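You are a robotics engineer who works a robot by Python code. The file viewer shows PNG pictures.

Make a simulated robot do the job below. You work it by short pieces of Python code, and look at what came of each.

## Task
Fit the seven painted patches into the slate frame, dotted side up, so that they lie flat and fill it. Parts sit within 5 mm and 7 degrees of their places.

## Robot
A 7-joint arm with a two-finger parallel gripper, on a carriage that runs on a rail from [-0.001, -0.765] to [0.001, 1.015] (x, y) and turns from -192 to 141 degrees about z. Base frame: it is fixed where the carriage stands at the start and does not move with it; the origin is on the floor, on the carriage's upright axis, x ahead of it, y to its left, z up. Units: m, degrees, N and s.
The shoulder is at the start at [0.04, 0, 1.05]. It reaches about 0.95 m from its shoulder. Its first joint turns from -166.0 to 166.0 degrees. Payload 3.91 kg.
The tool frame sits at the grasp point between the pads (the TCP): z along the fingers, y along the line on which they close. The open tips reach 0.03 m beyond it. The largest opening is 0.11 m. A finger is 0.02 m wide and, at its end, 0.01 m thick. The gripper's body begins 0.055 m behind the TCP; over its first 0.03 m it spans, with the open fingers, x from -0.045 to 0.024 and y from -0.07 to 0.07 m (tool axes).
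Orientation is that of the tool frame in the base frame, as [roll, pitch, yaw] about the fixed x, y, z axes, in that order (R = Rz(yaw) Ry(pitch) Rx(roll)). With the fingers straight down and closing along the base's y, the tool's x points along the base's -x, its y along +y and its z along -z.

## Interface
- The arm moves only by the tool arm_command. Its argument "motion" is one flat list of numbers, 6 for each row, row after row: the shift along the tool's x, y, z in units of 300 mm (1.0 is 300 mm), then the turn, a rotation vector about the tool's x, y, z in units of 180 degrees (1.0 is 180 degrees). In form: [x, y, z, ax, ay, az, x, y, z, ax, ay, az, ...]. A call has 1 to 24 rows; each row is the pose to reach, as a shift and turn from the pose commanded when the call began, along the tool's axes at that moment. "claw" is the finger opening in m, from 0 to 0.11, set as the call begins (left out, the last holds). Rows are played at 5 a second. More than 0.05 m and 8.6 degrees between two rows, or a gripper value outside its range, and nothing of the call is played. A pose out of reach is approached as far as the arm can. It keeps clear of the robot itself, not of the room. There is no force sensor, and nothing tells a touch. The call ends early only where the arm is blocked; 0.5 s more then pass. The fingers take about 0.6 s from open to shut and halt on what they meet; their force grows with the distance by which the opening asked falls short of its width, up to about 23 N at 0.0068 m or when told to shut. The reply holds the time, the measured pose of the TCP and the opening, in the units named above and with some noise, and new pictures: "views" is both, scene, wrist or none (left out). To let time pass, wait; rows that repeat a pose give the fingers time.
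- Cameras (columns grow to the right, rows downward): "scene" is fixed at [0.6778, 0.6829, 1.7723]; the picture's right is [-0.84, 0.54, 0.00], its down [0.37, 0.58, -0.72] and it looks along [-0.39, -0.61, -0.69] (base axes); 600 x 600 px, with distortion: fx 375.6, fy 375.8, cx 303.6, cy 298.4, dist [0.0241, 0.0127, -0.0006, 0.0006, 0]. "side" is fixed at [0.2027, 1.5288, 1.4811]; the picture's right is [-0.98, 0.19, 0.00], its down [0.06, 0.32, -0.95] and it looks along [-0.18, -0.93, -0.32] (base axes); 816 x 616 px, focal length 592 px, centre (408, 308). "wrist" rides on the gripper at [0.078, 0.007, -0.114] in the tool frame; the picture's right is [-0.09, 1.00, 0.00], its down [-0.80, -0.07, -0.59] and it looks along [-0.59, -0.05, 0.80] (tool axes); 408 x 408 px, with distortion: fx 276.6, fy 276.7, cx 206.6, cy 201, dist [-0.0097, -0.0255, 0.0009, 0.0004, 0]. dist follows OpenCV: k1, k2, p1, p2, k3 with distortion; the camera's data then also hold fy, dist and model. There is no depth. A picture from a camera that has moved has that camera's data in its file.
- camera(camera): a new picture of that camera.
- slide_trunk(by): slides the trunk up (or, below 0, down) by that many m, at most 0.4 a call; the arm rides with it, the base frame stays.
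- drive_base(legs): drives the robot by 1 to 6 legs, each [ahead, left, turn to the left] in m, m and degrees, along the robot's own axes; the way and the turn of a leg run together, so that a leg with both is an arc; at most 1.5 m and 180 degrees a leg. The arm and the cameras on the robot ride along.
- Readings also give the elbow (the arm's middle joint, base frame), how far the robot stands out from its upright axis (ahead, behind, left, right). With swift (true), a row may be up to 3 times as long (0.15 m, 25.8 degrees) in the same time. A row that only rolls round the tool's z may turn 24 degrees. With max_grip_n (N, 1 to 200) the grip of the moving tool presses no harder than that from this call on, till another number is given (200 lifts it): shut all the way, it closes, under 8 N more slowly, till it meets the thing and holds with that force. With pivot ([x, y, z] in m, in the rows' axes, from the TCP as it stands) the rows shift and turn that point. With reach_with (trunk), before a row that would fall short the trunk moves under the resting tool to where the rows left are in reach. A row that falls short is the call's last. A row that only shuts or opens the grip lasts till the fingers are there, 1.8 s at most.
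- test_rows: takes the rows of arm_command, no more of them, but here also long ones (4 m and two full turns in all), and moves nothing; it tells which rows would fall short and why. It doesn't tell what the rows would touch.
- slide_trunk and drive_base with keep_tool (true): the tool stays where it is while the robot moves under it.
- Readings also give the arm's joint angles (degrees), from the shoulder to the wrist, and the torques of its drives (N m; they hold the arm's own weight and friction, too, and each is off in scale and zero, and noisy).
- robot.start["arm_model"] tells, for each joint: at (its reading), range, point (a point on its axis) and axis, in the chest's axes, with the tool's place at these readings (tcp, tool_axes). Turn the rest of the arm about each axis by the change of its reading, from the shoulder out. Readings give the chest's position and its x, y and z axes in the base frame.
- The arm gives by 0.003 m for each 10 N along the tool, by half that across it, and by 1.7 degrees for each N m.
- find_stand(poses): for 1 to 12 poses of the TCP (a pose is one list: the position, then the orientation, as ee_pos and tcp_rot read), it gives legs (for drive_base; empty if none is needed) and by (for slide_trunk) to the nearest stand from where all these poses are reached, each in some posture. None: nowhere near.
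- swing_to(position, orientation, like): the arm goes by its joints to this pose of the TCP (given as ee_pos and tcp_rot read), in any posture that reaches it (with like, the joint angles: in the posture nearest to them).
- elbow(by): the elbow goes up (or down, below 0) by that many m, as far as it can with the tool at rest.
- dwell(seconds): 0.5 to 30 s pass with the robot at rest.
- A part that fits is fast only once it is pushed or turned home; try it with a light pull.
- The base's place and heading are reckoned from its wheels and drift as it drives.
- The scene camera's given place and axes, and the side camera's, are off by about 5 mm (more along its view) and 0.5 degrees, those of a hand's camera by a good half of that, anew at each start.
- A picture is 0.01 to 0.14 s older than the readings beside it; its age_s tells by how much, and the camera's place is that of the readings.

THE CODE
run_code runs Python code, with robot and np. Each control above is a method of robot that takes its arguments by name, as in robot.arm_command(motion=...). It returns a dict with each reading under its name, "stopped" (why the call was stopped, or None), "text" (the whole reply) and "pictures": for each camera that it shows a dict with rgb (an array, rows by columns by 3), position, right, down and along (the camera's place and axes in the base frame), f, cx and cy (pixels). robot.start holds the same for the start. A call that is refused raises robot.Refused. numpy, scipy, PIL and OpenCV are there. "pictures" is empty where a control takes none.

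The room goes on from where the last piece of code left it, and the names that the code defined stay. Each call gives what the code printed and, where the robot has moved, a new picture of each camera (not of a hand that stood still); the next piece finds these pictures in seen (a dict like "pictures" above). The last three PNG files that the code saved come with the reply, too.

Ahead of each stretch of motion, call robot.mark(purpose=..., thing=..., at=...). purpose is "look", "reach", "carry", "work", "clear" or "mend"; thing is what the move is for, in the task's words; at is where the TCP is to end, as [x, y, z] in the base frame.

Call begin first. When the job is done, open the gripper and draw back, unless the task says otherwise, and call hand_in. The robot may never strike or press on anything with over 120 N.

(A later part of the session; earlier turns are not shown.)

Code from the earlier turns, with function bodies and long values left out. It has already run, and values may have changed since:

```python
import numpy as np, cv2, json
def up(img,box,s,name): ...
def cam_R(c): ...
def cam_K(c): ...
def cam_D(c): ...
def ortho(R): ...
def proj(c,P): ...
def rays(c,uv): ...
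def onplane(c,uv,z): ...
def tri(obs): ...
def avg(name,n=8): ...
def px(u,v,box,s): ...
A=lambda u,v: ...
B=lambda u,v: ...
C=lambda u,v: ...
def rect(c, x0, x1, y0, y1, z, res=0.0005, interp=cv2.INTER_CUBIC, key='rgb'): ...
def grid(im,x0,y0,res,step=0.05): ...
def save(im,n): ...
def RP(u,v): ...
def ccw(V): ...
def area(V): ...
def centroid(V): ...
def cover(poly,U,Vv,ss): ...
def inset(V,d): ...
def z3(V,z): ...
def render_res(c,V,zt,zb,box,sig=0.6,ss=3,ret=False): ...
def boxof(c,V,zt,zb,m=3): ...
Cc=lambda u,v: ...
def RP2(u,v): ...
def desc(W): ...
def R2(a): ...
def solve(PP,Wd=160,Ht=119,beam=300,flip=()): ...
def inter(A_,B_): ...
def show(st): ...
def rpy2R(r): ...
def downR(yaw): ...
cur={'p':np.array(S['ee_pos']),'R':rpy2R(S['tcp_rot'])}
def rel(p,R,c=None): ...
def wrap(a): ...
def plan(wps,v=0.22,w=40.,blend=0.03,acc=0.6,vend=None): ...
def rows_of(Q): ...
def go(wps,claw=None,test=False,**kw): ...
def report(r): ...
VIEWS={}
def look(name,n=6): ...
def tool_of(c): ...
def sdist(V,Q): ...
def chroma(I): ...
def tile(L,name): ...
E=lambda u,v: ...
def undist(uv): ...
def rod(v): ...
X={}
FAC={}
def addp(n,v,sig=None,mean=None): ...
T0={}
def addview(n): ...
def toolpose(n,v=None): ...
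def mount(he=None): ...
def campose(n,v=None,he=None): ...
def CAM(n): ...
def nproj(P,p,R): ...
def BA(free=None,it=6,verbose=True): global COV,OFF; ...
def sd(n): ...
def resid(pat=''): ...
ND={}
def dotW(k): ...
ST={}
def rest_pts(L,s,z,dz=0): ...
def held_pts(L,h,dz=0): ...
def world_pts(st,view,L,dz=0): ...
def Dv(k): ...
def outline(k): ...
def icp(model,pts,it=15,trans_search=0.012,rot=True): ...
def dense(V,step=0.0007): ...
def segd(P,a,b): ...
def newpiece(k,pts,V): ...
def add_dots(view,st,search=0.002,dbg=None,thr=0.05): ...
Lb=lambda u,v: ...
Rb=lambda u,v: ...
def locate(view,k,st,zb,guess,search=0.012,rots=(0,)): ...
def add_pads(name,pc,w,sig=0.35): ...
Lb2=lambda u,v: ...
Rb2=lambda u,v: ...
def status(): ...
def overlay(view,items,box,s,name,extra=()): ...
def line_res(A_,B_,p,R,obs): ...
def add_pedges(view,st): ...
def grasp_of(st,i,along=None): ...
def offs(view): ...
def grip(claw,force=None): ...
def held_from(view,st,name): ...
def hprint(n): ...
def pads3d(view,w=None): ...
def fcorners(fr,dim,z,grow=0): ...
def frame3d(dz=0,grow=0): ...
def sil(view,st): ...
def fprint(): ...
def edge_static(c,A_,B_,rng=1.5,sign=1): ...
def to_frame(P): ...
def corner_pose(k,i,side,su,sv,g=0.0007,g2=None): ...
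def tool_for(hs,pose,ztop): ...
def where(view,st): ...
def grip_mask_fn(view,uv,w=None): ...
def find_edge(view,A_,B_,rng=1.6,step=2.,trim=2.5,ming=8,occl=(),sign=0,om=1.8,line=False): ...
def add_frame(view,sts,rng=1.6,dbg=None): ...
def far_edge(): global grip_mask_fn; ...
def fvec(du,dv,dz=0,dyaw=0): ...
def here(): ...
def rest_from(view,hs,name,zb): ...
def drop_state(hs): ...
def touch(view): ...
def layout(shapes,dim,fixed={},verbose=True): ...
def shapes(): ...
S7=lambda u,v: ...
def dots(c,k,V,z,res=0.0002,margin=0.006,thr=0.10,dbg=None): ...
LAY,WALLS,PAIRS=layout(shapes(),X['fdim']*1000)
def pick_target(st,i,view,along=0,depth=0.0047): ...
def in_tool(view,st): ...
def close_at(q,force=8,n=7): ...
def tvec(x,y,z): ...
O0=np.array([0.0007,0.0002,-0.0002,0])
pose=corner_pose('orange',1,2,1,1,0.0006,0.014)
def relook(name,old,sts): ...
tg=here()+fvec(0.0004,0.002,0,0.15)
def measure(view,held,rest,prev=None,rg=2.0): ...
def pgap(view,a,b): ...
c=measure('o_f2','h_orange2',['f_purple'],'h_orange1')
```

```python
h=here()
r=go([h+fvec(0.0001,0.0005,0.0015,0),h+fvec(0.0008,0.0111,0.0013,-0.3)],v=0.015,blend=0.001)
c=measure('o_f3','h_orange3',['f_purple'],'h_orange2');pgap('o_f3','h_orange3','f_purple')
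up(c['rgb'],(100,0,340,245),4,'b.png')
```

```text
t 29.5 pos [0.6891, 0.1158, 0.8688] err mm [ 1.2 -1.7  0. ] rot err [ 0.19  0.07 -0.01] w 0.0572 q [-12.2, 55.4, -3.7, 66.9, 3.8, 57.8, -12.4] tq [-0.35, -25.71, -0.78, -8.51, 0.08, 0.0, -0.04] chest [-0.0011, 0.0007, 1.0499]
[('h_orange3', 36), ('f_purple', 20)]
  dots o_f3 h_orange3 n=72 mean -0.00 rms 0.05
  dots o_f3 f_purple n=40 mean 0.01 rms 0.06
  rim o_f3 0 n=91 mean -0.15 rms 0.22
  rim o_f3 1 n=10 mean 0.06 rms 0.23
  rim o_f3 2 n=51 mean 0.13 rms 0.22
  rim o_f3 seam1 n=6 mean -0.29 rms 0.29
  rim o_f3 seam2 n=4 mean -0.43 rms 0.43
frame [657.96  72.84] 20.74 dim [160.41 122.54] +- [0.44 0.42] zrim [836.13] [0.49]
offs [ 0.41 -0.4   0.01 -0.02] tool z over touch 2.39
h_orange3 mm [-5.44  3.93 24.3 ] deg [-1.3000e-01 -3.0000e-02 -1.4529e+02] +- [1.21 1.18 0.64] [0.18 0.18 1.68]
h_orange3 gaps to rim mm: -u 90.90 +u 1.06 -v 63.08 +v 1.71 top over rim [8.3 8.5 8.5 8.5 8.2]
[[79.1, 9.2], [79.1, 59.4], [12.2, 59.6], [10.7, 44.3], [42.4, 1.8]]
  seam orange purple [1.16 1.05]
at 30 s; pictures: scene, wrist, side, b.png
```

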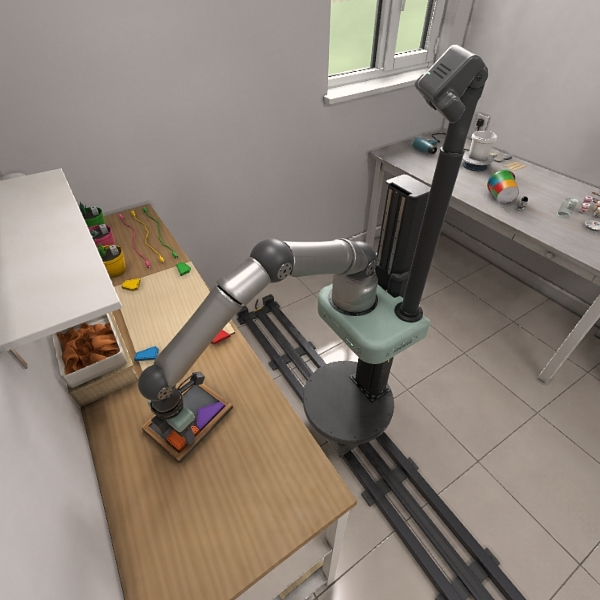

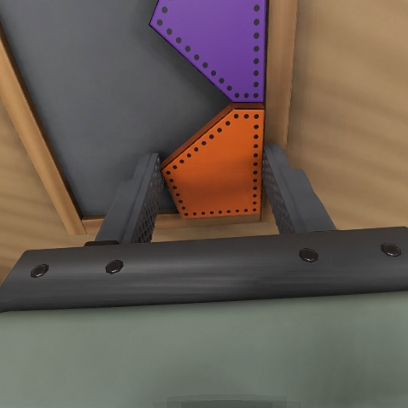

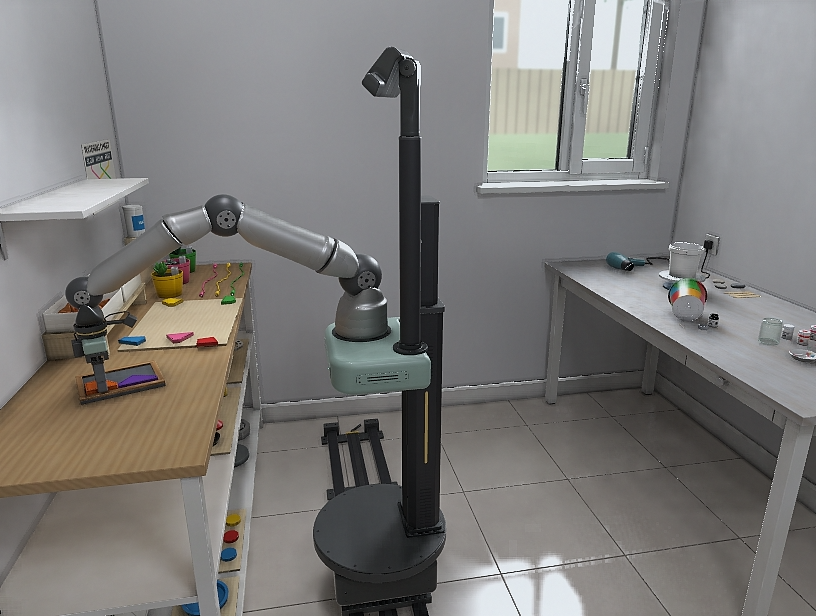

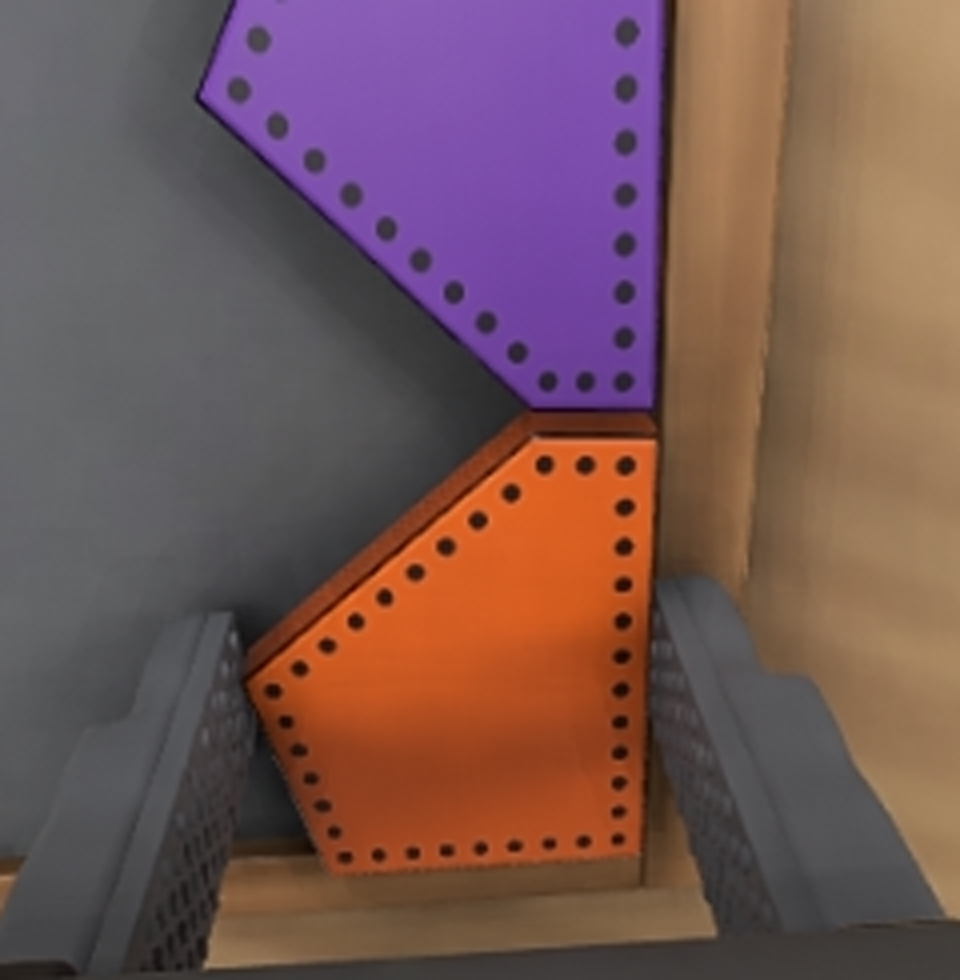

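```python
r=go([here()+fvec(0.0004,0.0014,-0.0012,0.05)],v=0.02)
c=measure('o_f4','h_orange4',['f_purple'],'h_orange3');pgap('o_f4','h_orange4','f_purple')
```

```text
t 30.6 pos [0.6878, 0.1191, 0.867] err mm [ 0.1  0.1 -0.6] rot err [ 0.19  0.07 -0.06] w 0.0572 q [-12.3, 55.5, -3.7, 67.1, 3.7, 57.5, -12.3] tq [-1.45, -26.69, -0.62, -7.7, 0.19, -0.03, -0.05] chest [-0.001, 0.0006, 1.0499]
[('h_orange4', 36), ('f_purple', 20)]
  dots o_f4 h_orange4 n=72 mean -0.00 rms 0.05
  dots o_f4 f_purple n=40 mean 0.01 rms 0.06
  rim o_f4 0 n=85 mean -0.14 rms 0.22
  rim o_f4 1 n=12 mean 0.07 rms 0.18
  rim o_f4 2 n=49 mean 0.18 rms 0.23
  rim o_f4 seam1 n=8 mean -0.33 rms 0.36
  rim o_f4 seam2 n=6 mean -0.29 rms 0.30
frame [658.03  72.92] 20.75 dim [160.57 122.64] +- [0.43 0.41] zrim [836.14] [0.49]
offs [-0.18 -0.22 -0.17 -0.05] tool z over touch 0.96
h_orange4 mm [-5.42  3.92 24.27] deg [-1.2000e-01 -3.0000e-02 -1.4528e+02] +- [1.17 1.15 0.62] [0.18 0.18 1.61]
h_orange4 gaps to rim mm: -u 90.78 +u 1.30 -v 64.79 +v 0.08 top over rim [6.9 7.2 7.1 7.1 6.9]
[[79.0, 10.9], [79.0, 61.1], [12.0, 61.2], [10.5, 46.0], [42.3, 3.5]]
  seam orange purple [0.85 0.75]
at 31 s; pictures: scene, wrist, side
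```

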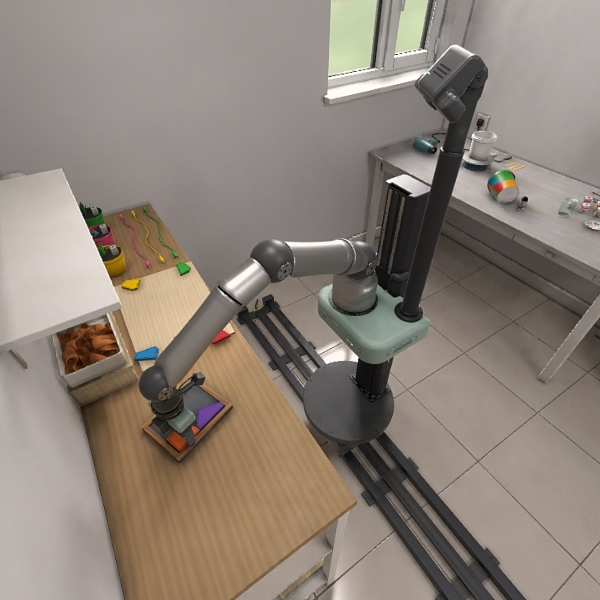

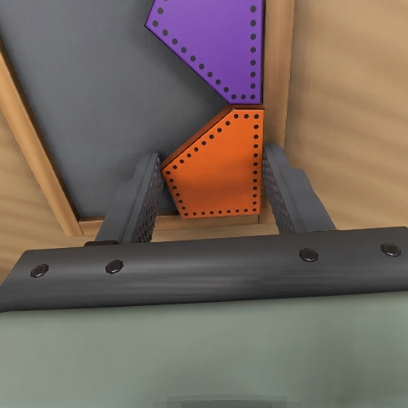

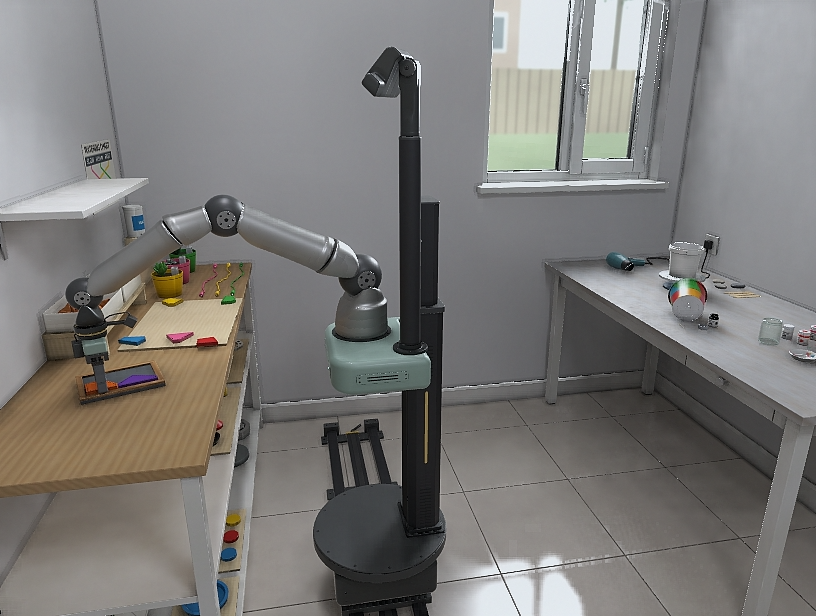

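```python
def release(view,held,name,rest,w):
    robot.mark(purpose='clear',thing=ST[held][0]+' patch',at=[float(x) for x in cur['p']+[0,0,0.06]])
    grip(w);c=look(view);addview(view);hs=held+'r'
    addp(hs,X[held]+[0,0,0.002,0,0,0],[.005,.005,.005,.05,.05,.1]);ST[hs]=(ST[held][0],'held',None)
    print([(s,int(np.ravel(add_dots(view,s,0.003))[0])) for s in [hs]+rest]);BA();add_dots(view,hs,0.001);add_frame(view,[hs]+rest,1.8);BA()
    hprint(hs);where(view,hs);print('slate tops over rim',np.round((X['zslate']-X['zrim'])*1000,2));resid(view+' ')
    return hs
def settle(view,hs,name):
    rest_from(view,hs,name,'zslate');drop_state(hs);add_dots(view,name);BA();resid(view+' '+name);where(view,name)
hs=release('o_f5','h_orange4','f_orange',['f_purple'],0.068)
P=world_pts(hs,'o_f5',outline('orange'));flat=np.abs(P[:,2]-X['zslate'][0]).max()<0.0008;print('flat',flat)
if flat:
    settle('o_f5',hs,'f_orange');pgap('o_f5','f_orange','f_purple')
    g,yaw,wd=grasp_of('s_green',0);print(g,yaw,wd)
    robot.mark(purpose='reach',thing='green patch',at=[float(g[0]),float(g[1]),0.863])
    r=go([here()+[0,0,0.075,0],(0.50,-0.42,0.945,100),(g[0],g[1]+0.004,0.895,yaw)],blend=0.045)
    c=look('g_hi');addview('g_hi');print(add_dots('g_hi','s_green',0.004));BA();resid('g_hi');print(offs('g_hi'));in_tool('g_hi','s_green');status()
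```

```text
t 31.1 pos [0.6882, 0.1186, 0.8669] err mm [ 0.5 -0.4 -0.7] rot err [ 0.09  0.04 -0.06] w 0.068 q [-12.4, 55.6, -3.7, 66.9, 3.7, 57.6, -12.2] tq [0.2, -26.05, -0.79, -8.01, 0.16, -0.04, 0.02] chest [-0.0011, 0.0007, 1.0499]
stopped None
[('h_orange4r', 36), ('f_purple', 20)]
h_orange4r mm [-4.94  3.01 26.05] deg [ 1.7000e-01  7.0000e-02 -1.4531e+02] +- [1.14 1.12 0.62] [0.18 0.18 1.55]
h_orange4r gaps to rim mm: -u 91.01 +u 1.12 -v 64.79 +v 0.16 top over rim [5.3 5.2 5.3 5.3 5.3]
[[79.1, 10.9], [79.2, 61.1], [12.2, 61.2], [10.7, 46.0], [42.5, 3.4]]
slate tops over rim [5.14]
  dots o_f5 h_orange4r n=72 mean 0.00 rms 0.06
  dots o_f5 f_purple n=40 mean 0.01 rms 0.05
  rim o_f5 0 n=83 mean -0.12 rms 0.20
  rim o_f5 1 n=13 mean 0.07 rms 0.30
  rim o_f5 2 n=49 mean 0.17 rms 0.20
  rim o_f5 seam2 n=7 mean -0.12 rms 0.14
flat True
  dots o_f5 f_orange n=72 mean 0.00 rms 0.06
f_orange gaps to rim mm: -u 91.08 +u 1.03 -v 64.77 +v 0.15 top over rim [5.2 5.2 5.2 5.2 5.2]
[[79.3, 10.9], [79.3, 61.1], [12.3, 61.2], [10.8, 46.0], [42.6, 3.4]]
  seam orange purple [1.26 1.15]
edge len 69.7, vertex at 45.6, centroid at 34.4, width 46.6
[ 0.4482824  -0.52915131] 84.18596140426676 0.046595018653867906
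t 35.7 pos [0.4494, -0.5249, 0.8947] err mm [ 1.1  0.3 -0.3] rot err [ 0.1  -0.01  0.11] w 0.068 q [36.8, 58.1, -30.5, 64.0, 28.4, 64.9, 28.7] tq [-0.46, -26.02, -3.75, -7.48, 0.12, -0.08, -0.14] chest [0.0003, -0.0007, 1.0508]
(np.int64(34), 34)
  dots g_hi s_green n=68 mean 0.00 rms 0.06
[ 1.53754952e-03 -2.99557795e-05  2.73846695e-04  9.96999835e-02]
s_green in tool mm [[-49.7, 21.2, 56.4], [20.0, 21.4, 56.6], [12.7, -15.2, 56.6], [-4.0, -25.2, 56.6], [-49.5, -9.3, 56.5]]
he [-0.3  -2.8   0.86] [-0.1   0.11 -0.31] +- [0.25 0.26 0.47] [0.07 0.05 0.08]
{'inset': ([4.0], [0.01]), 'thick': ([10.0], [0.01]), 'zboard': ([838.73], [0.53]), 'pad': ([9.57, 1.1, 30.14], [0.09, 0.15, 0.29]), 'zrim': ([836.28], [0.46]), 'rim': ([12.0, 4.0], [2.0, 1.0]), 'zslate': ([841.76], [0.49])}
at 36 s; pictures: scene, wrist, side
```

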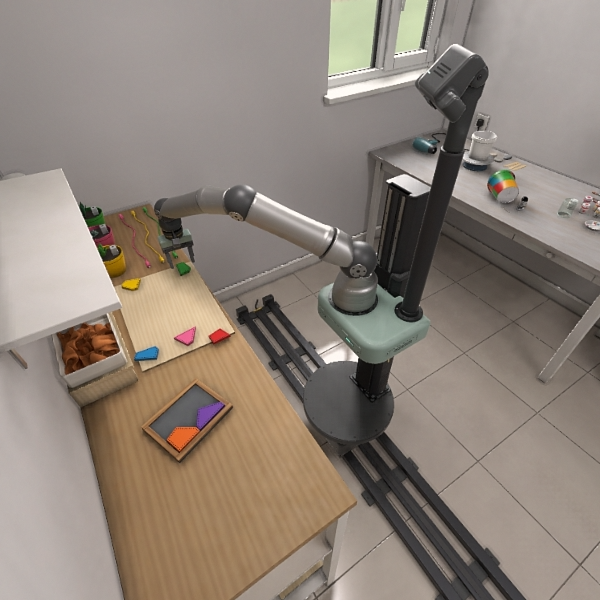

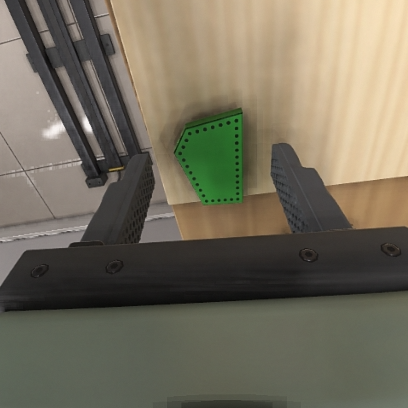

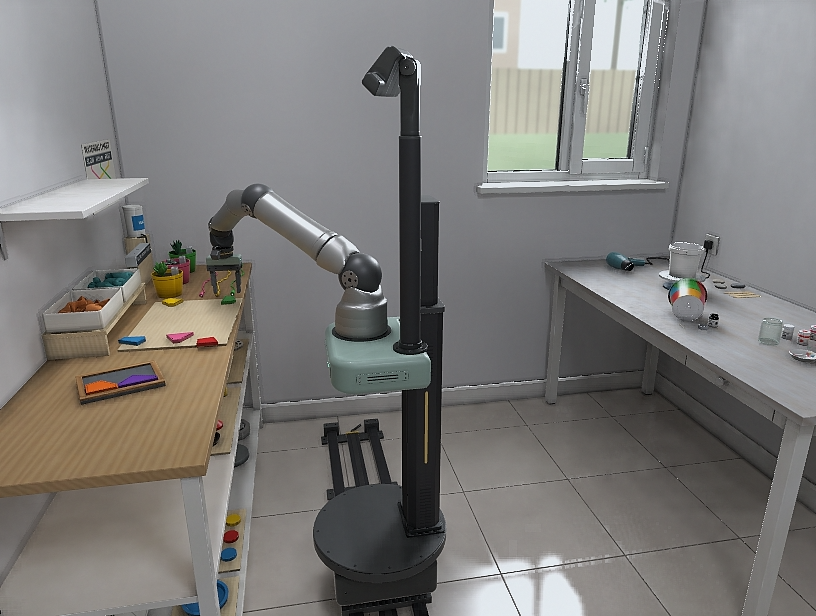

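```python
hprint('h_purple3');hprint('h_orange4');print(toolpose('p_f4')[0][2]-X['zslate']);resid('touch');resid('pads');fprint()
def pick_target(st,i,view,along=0,depth=0.0052):
    g,yaw,wd=grasp_of(st,i,along);yaw=cur['yaw']+wrap(yaw-cur['yaw'])
    return np.r_[g,X['zboard'][0]+0.03-depth,yaw]-(0.4*offs(view)+0.6*np.array([0.0005,0,-0.0006,0])),wd
tg,wd=pick_target('s_green',0,'g_hi',-0.002);print(tg)
r=go([tg+[0,0,0.015,0],tg],v=0.08,blend=0.012)
c=look('g_at');addview('g_at');print(add_dots('g_at','s_green',0.003));BA();resid('g_at');print(offs('g_at'));Q=in_tool('g_at','s_green')
```

```text
h_purple3 mm [ 2.78  6.91 22.45] deg [-4.000e-02 -9.000e-02 -1.783e+02] +- [1.17 1.16 0.49] [0.19 0.16 1.44]
h_orange4 mm [-5.16  3.96 23.71] deg [-1.5000e-01 -6.0000e-02 -1.4531e+02] +- [1.15 1.14 0.51] [0.17 0.17 1.55]
[0.02465924]
  touch p_f4 n=1 mean 0.08 rms 0.08
  pads 75 n=8 mean -0.15 rms 0.35
  pads 110 n=8 mean 0.17 rms 0.41
frame [657.78  72.8 ] 20.68 dim [161.01 123.1 ] +- [0.39 0.36] zrim [836.28] [0.46]
edge len 69.7, vertex at 45.6, centroid at 34.4, width 46.6
[ 0.44630273 -0.53087905  0.86377899 84.06677105]
t 37.2 pos [0.4485, -0.5313, 0.8638] err mm [ 2.2 -0.4  0. ] rot err [ 0.1  -0.01  0.33] w 0.068 q [37.9, 61.1, -29.5, 63.1, 29.1, 62.7, 28.1] tq [-0.53, -26.6, -4.04, -6.97, 0.15, -0.13, -0.01] chest [0.0003, -0.0006, 1.0508]
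(np.int64(34), 34)
  dots g_at s_green n=68 mean 0.00 rms 0.06
[ 1.93037114e-03 -8.52448298e-04  7.00307751e-06  2.51395449e-01]
s_green in tool mm [[-42.8, 21.9, 24.8], [26.9, 22.3, 25.0], [19.6, -14.4, 25.0], [3.0, -24.5, 25.0], [-42.6, -8.6, 24.9]]
at 37 s; pictures: scene, wrist, side
```

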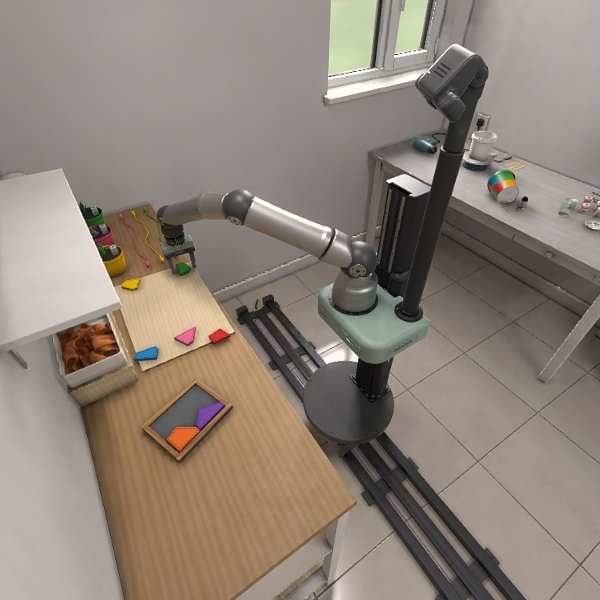

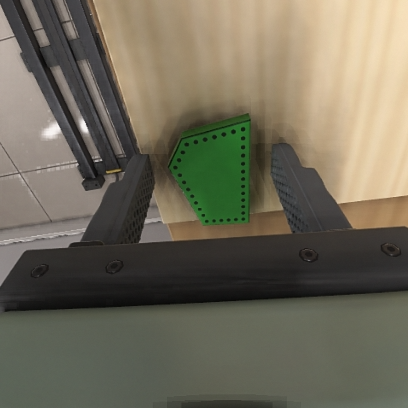

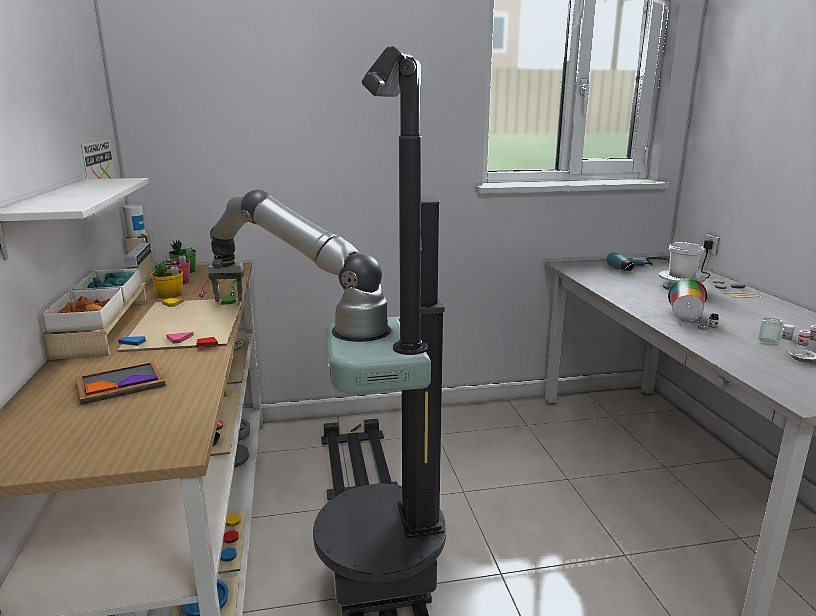

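```python
def take(k,view,st):
    r=grip(0.0,8)
    c=look(view);addview(view);held_from(view,st,'h_%s0'%k)
    print(add_dots(view,'h_%s0'%k,0.003));BA();resid(view);hprint('h_%s0'%k);Q=in_tool(view,'h_%s0'%k)
    return abs(r['gripper_width']-np.ptp(Q[:,1]))<0.003
if take('green','g_grip','s_green'):
    pose=corner_pose('green',0,1,1,-1,0.0016,0.0011)
    tg=tool_for('h_green0',pose,X['zslate'][0]+0.0145)-np.array([0.0002,0.0005,-0.0003,0]);print(tg)
    robot.mark(purpose='carry',thing='green patch',at=[float(tg[0]),float(tg[1]),0.867])
    r=go([here()+[0,0,0.07,0],tg+[-0.01,-0.02,0.05,-1],tg],blend=0.04,acc=0.8)
    c=measure('g_f1','h_green1',['f_orange'],'h_green0',3);pgap('g_f1','h_green1','f_orange');status()
    overlay('g_f1',['h_green1','f_orange'],(60,0,340,245),4,'a.png',[(frame3d(),(255,255,255))])
```

```text
t 39.2 pos [0.4485, -0.5313, 0.8638] err mm [ 2.2 -0.4  0. ] rot err [ 0.1  -0.01  0.33] w 0.046 q [37.9, 61.1, -29.5, 63.1, 29.1, 62.7, 28.1] tq [-0.13, -26.34, -3.91, -7.51, 0.08, -0.01, -0.01] chest [0.0003, -0.0006, 1.0508]
stopped None
(np.int64(34), 34)
  dots g_grip h_green0 n=68 mean 0.00 rms 0.06
h_green0 mm [-8.52  3.34 24.62] deg [-1.300e-01  5.000e-02 -8.441e+01] +- [1.31 1.29 0.52] [0.22 0.18 2.13]
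h_green0 in tool mm [[-43.1, 22.8, 24.6], [26.6, 23.6, 24.5], [19.5, -13.1, 24.6], [3.0, -23.3, 24.7], [-42.7, -7.7, 24.7]]
[7.15758686e-01 7.54882117e-02 8.81210723e-01 1.11289738e+02]
t 43.7 pos [0.715, 0.0752, 0.8819] err mm [-0.8 -0.3  0.7] rot err [ 0.22 -0.02 -0.19] w 0.046 q [-17.9, 60.0, -24.3, 59.7, 23.5, 64.6, 63.5] tq [-0.07, -26.8, -3.33, -7.92, 0.15, -0.2, -0.08] chest [-0.0008, -0.0, 1.0498]
[('h_green1', 34), ('f_orange', 36)]
  dots g_f1 h_green1 n=68 mean 0.00 rms 0.06
  dots g_f1 f_orange n=72 mean 0.01 rms 0.05
  rim g_f1 0 n=43 mean -0.17 rms 0.19
  rim g_f1 1 n=40 mean 0.15 rms 0.38
  rim g_f1 2 n=51 mean -0.11 rms 0.37
  rim g_f1 3 n=30 mean 0.02 rms 0.17
  rim g_f1 seam0 n=12 mean 0.28 rms 0.35
frame [658.08  72.84] 20.65 dim [161.67 123.66] +- [0.32 0.25] zrim [835.6] [0.42]
offs [-1.34 -0.18 -0.   -0.18] tool z over touch 14.84
h_green1 mm [-8.37  3.34 24.26] deg [-1.100e-01  5.000e-02 -8.441e+01] +- [1.26 1.25 0.47] [0.22 0.18 2.  ]
h_green1 gaps to rim mm: -u 111.17 +u 3.86 -v 1.65 +v 52.40 top over rim [21.3 21.5 21.4 21.3 21.1]
[[76.8, -60.2], [77.0, 9.4], [40.3, 2.1], [30.3, -14.5], [46.3, -60.0]]
  seam green orange [1.3  1.24]
he [-0.21 -2.78  0.84] [-0.12  0.08 -0.29] +- [0.2  0.21 0.42] [0.05 0.04 0.08]
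{'inset': ([4.0], [0.01]), 'thick': ([10.0], [0.01]), 'zboard': ([839.16], [0.45]), 'pad': ([9.55, 1.13, 30.18], [0.09, 0.13, 0.28]), 'zrim': ([835.6], [0.42]), 'rim': ([12.0, 4.0], [2.0, 1.0]), 'zslate': ([842.05], [0.42])}
at 44 s; pictures: scene, wrist, side, a.png
```

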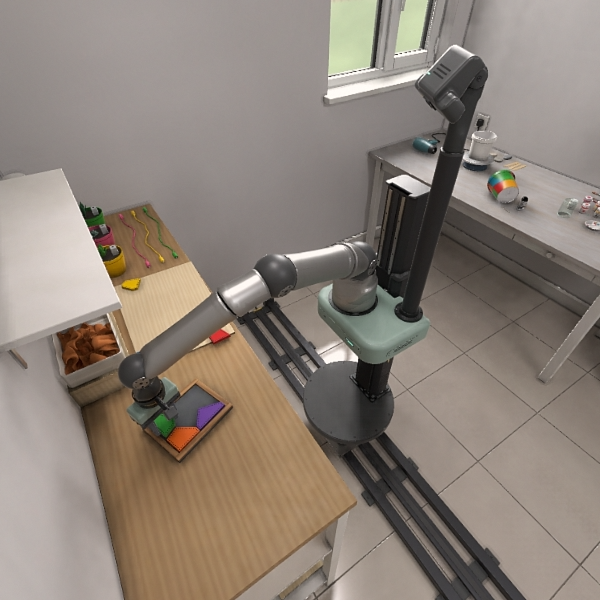

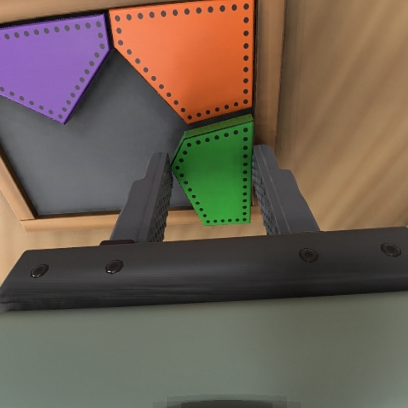

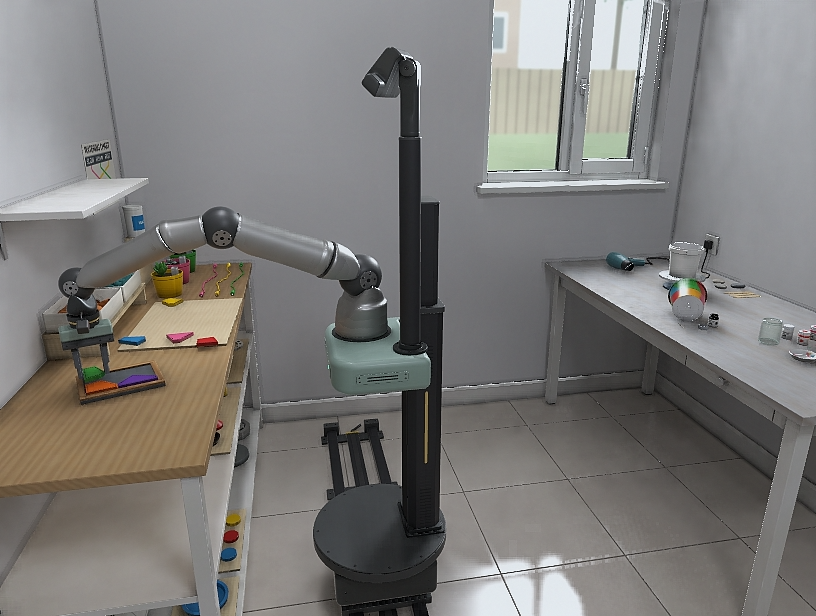

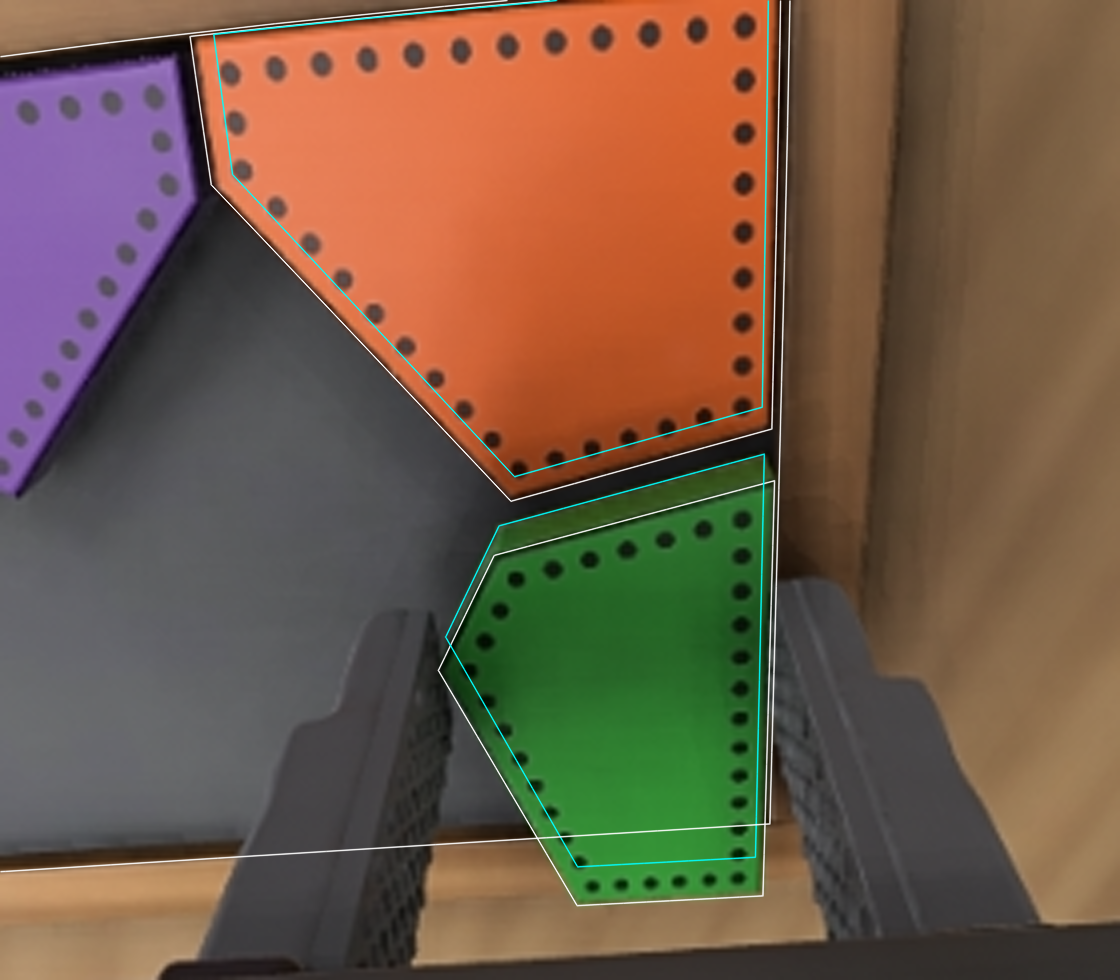

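```python
print(add_dots('g_f1','f_purple',0.003));BA();resid('g_f1 f_purple');Q=where('g_f1','h_green1')
zt=toolpose('p_f4')[0][2];print(zt)
h=here();tg=h+fvec(0.0020,0.0,0,0.1);tg[2]=zt+0.0009+0.0004
r=go([h+fvec(0.002,0,-0.004,0.1),tg],v=0.022,blend=0.002)
c=measure('g_f2','h_green2',['f_orange','f_purple'],'h_green1');pgap('g_f2','h_green2','f_orange')
up(c['rgb'],(100,0,340,245),4,'b.png')
```

```text
(np.int64(26), 26)
  dots g_f1 f_purple n=52 mean 0.00 rms 0.06
h_green1 gaps to rim mm: -u 111.20 +u 3.87 -v 1.69 +v 52.40 top over rim [21.3 21.6 21.4 21.3 21.2]
[[76.8, -60.2], [77.0, 9.5], [40.4, 2.1], [30.4, -14.5], [46.3, -60.0]]
0.8663653861932121
t 45.1 pos [0.7163, 0.0759, 0.8676] err mm [-1.3 -0.3 -0.1] rot err [ 0.22 -0.02 -0.29] w 0.046 q [-17.6, 61.5, -24.0, 58.9, 23.7, 63.9, 63.5] tq [-0.52, -27.09, -3.04, -7.36, 0.17, -0.17, -0.04] chest [-0.0008, -0.0, 1.0498]
[('h_green2', 34), ('f_orange', 36), ('f_purple', 22)]
  dots g_f2 h_green2 n=68 mean 0.00 rms 0.06
  dots g_f2 f_orange n=72 mean 0.01 rms 0.06
  dots g_f2 f_purple n=44 mean 0.00 rms 0.07
  rim g_f2 0 n=51 mean -0.09 rms 0.17
  rim g_f2 1 n=52 mean 0.13 rms 0.43
  rim g_f2 2 n=51 mean -0.04 rms 0.58
  rim g_f2 3 n=15 mean 0.12 rms 0.22
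  rim g_f2 seam0 n=13 mean 0.36 rms 0.37
frame [658.02  72.88] 20.66 dim [161.7  123.66] +- [0.3  0.24] zrim [835.62] [0.4]
offs [-0.89 -0.34 -0.2  -0.28] tool z over touch 1.08
h_green2 mm [-8.31  3.37 24.16] deg [-1.20e-01  5.00e-02 -8.44e+01] +- [1.22 1.21 0.45] [0.22 0.18 1.89]
h_green2 gaps to rim mm: -u 113.64 +u 1.46 -v 1.38 +v 52.71 top over rim [7.6 7.9 7.7 7.6 7.5]
[[79.2, -60.4], [79.4, 9.1], [42.8, 1.8], [32.8, -14.8], [48.7, -60.3]]
  seam green orange [2.13 2.06]
at 45 s; pictures: scene, wrist, side, b.png
```

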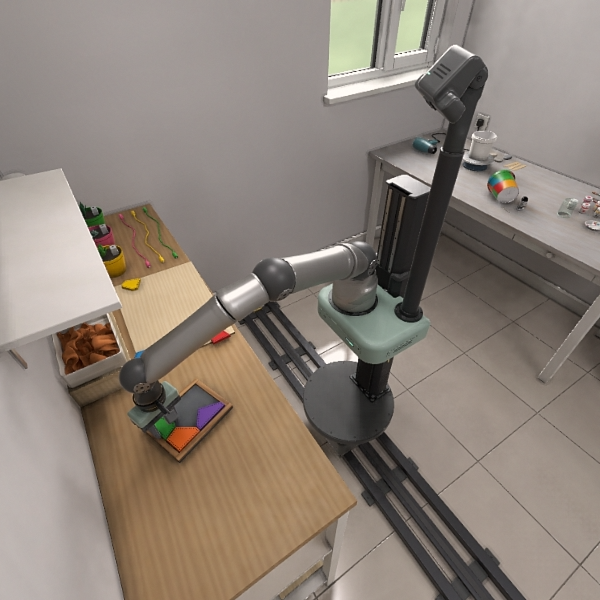

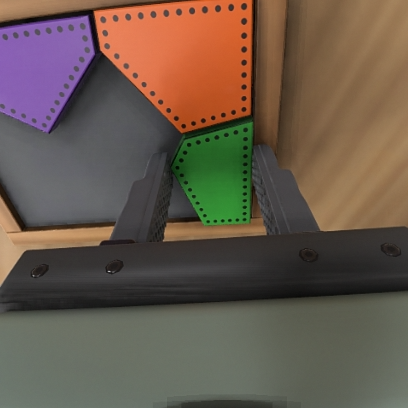

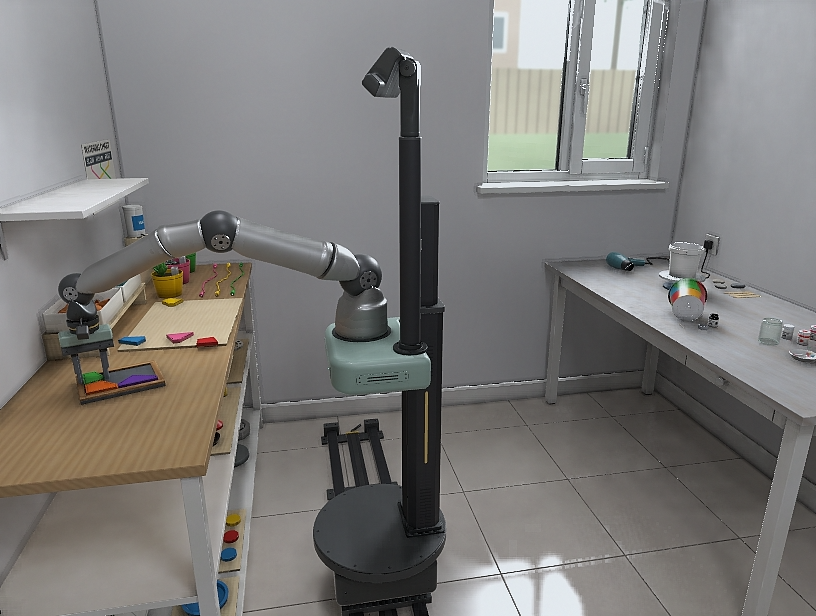

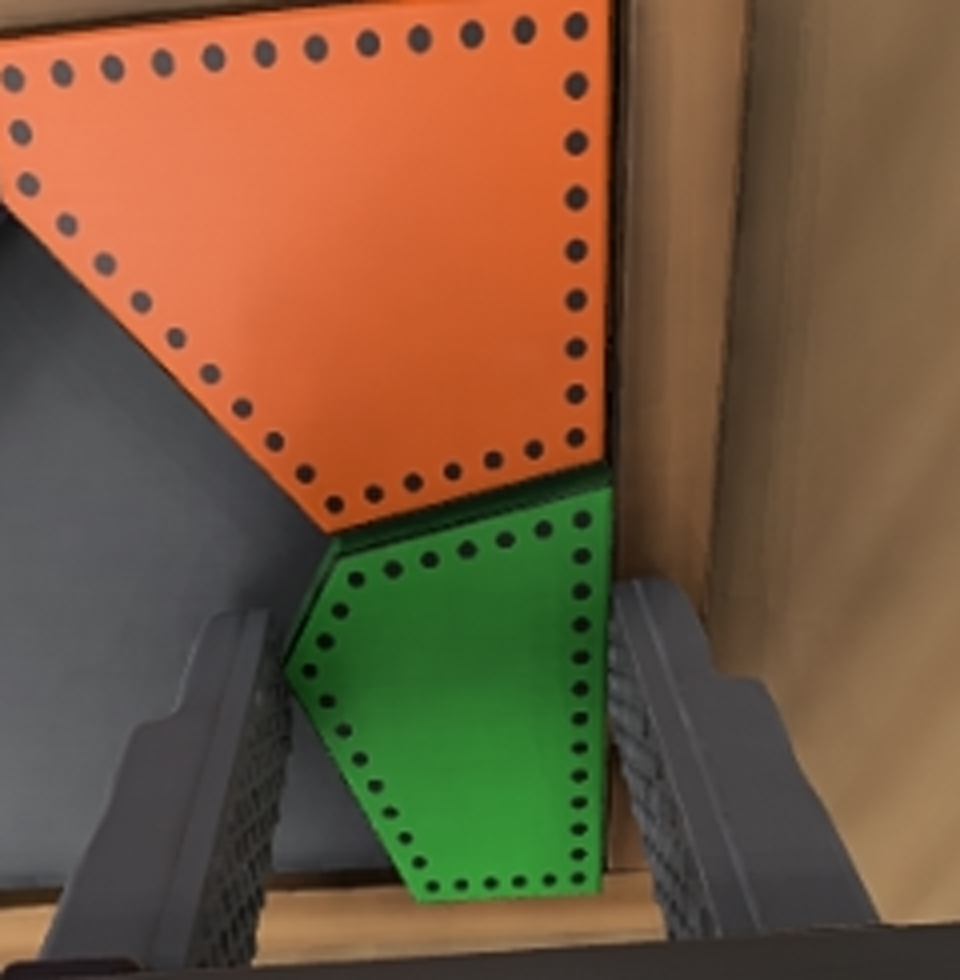

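```python
r=go([here()+fvec(0.0011,-0.0002,-0.0003,0.1)],v=0.02)
hs=release('g_f3','h_green2','f_green',['f_orange','f_purple'],0.066)
P=world_pts(hs,'g_f3',outline('green'));flat=np.abs(P[:,2]-X['zslate'][0]).max()<0.0008;print('flat',flat)
if flat:
    settle('g_f3',hs,'f_green');pgap('g_f3','f_green','f_orange')
print(grasp_of('s_blue',1))
for k in ND: print(k,desc(outline(k)))
```

```text
t 46.0 pos [0.7188, 0.0771, 0.8664] err mm [ 0.1  0.7 -1. ] rot err [ 0.26 -0.11 -0.29] w 0.046 q [-17.5, 61.7, -24.0, 58.4, 23.7, 64.1, 63.6] tq [0.34, -26.68, -3.32, -8.47, 0.12, -0.17, -0.01] chest [-0.0008, -0.0, 1.0498]
t 46.6 pos [0.7188, 0.0771, 0.8665] err mm [ 0.1  0.7 -0.9] rot err [ 0.13 -0.06  0.11] w 0.0661 q [-17.5, 61.7, -23.9, 58.3, 23.6, 64.1, 63.1] tq [0.21, -27.15, -3.22, -7.53, 0.15, -0.14, 0.03] chest [-0.0008, -0.0, 1.0498]
stopped None
[('h_green2r', 34), ('f_orange', 36), ('f_purple', 21)]
h_green2r mm [-8.36  3.15 25.44] deg [ 7.000e-02 -7.000e-02 -8.483e+01] +- [1.19 1.18 0.45] [0.22 0.18 1.79]
h_green2r gaps to rim mm: -u 115.07 +u 0.22 -v 1.38 +v 52.78 top over rim [6.4 6.6 6.5 6.5 6.4]
[[80.6, -60.5], [80.7, 9.1], [44.1, 1.7], [34.1, -14.9], [50.2, -60.4]]
slate tops over rim [6.55]
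  dots g_f3 h_green2r n=68 mean 0.00 rms 0.06
  dots g_f3 f_orange n=72 mean 0.01 rms 0.06
  dots g_f3 f_purple n=42 mean 0.01 rms 0.07
  rim g_f3 0 n=50 mean -0.13 rms 0.19
  rim g_f3 1 n=29 mean 0.29 rms 0.33
  rim g_f3 2 n=46 mean -0.16 rms 0.60
  rim g_f3 3 n=12 mean 0.14 rms 0.24
  rim g_f3 seam0 n=12 mean 0.28 rms 0.32
  rim g_f3 seam1 n=14 mean -0.16 rms 0.22
flat True
  dots g_f3 f_green n=68 mean 0.00 rms 0.06
f_green gaps to rim mm: -u 115.09 +u 0.22 -v 1.43 +v 52.78 top over rim [6.5 6.5 6.5 6.5 6.5]
[[80.6, -60.4], [80.7, 9.1], [44.1, 1.7], [34.2, -14.9], [50.2, -60.3]]
  seam green orange [2.44 2.43]
edge len 65.9, vertex at 54.5, centroid at 35.6, width 47.6
(array([ 0.66929571, -0.18964535]), np.float64(152.43443364767484), np.float64(0.047587207345196524))
purple area 2935 L [51.1 15.2 90.6 15.2 63. ] ang [102.4 139.1  84.6  89.9 124. ]
green area 2573 L [69.5 37.3 19.3 48.1 30.4] ang [ 89.8  78.5 132.5 129.6 109.7]
orange area 3128 L [50.2 67.  15.3 53.  37.5] ang [101.6  90.   95.5 137.7 115.2]
blue area 2462 L [25.7 65.9 36.5 15.6 58.7] ang [112.   89.9  89.2 136.5 112.5]
at 47 s; pictures: scene, wrist, side
```

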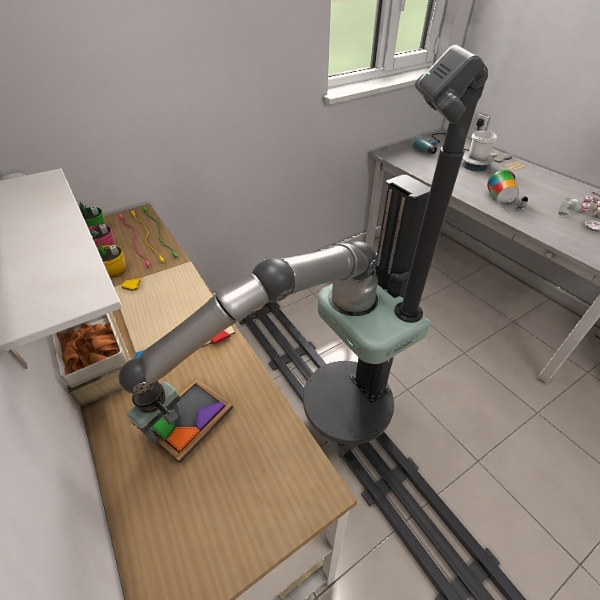

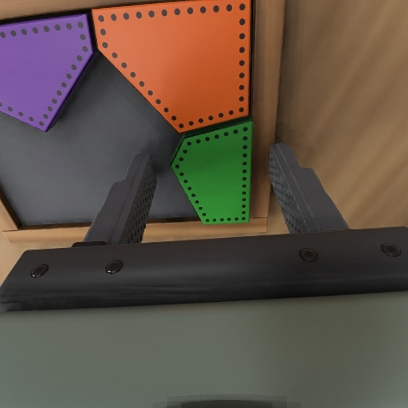

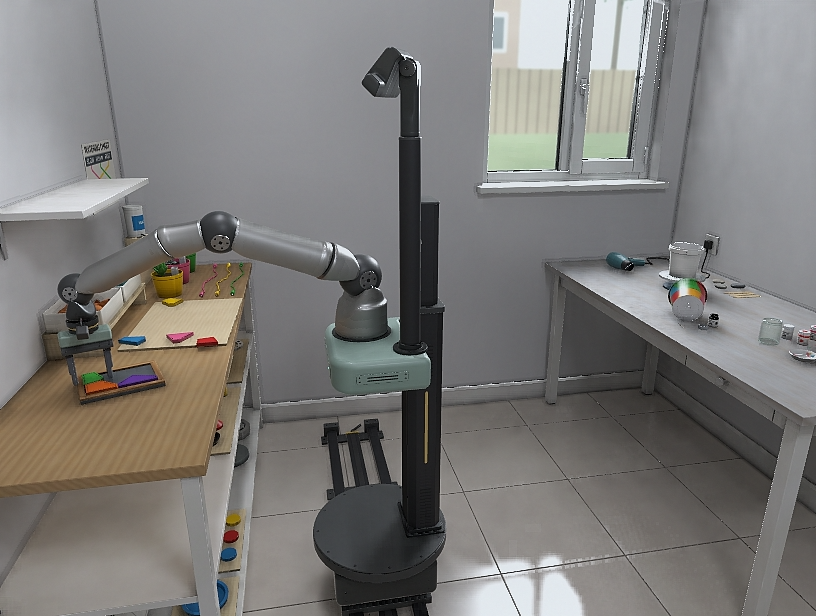

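```python
g,yaw,wd=grasp_of('s_blue',1,-0.003)
robot.mark(purpose='reach',thing='blue patch',at=[float(g[0]),float(g[1]),0.864])
r=go([here()+[-0.004,0,0.06,0],(0.665,-0.07,0.93,138),(0.664,-0.175,0.925,yaw),(g[0]-0.003,g[1]+0.002,0.893,yaw)],blend=0.035,acc=0.8)
c=look('b_hi');addview('b_hi');D=[];print(add_dots('b_hi','s_blue',0.004,dbg=D));BA();resid('b_hi');print(offs('b_hi'));Q=in_tool('b_hi','s_blue');print(desc(outline('blue')))
```

```text
edge len 65.9, vertex at 54.5, centroid at 35.6, width 47.6
t 49.4 pos [0.6696, -0.187, 0.8918] err mm [ 0.6  2.  -1.2] rot err [0.   0.   0.17] w 0.0661 q [8.3, 54.2, -15.4, 67.0, 14.3, 60.7, 2.8] tq [-0.3, -26.69, -2.62, -7.67, 0.1, -0.09, 0.02] chest [-0.0007, -0.0, 1.0498]
(np.int64(33), 33)
  dots b_hi s_blue n=66 mean 0.00 rms 0.05
[ 0.00069562  0.00229157 -0.00136429  0.14219725]
s_blue in tool mm [[-55.3, -5.0, 52.3], [-55.4, 20.6, 52.2], [10.5, 20.8, 52.3], [10.0, -15.6, 52.3], [-0.9, -26.8, 52.3]]
area 2456 L [25.7 65.8 36.4 15.5 58.6] ang [111.9  90.   89.1 136.6 112.4]
at 49 s; pictures: scene, wrist, side
```

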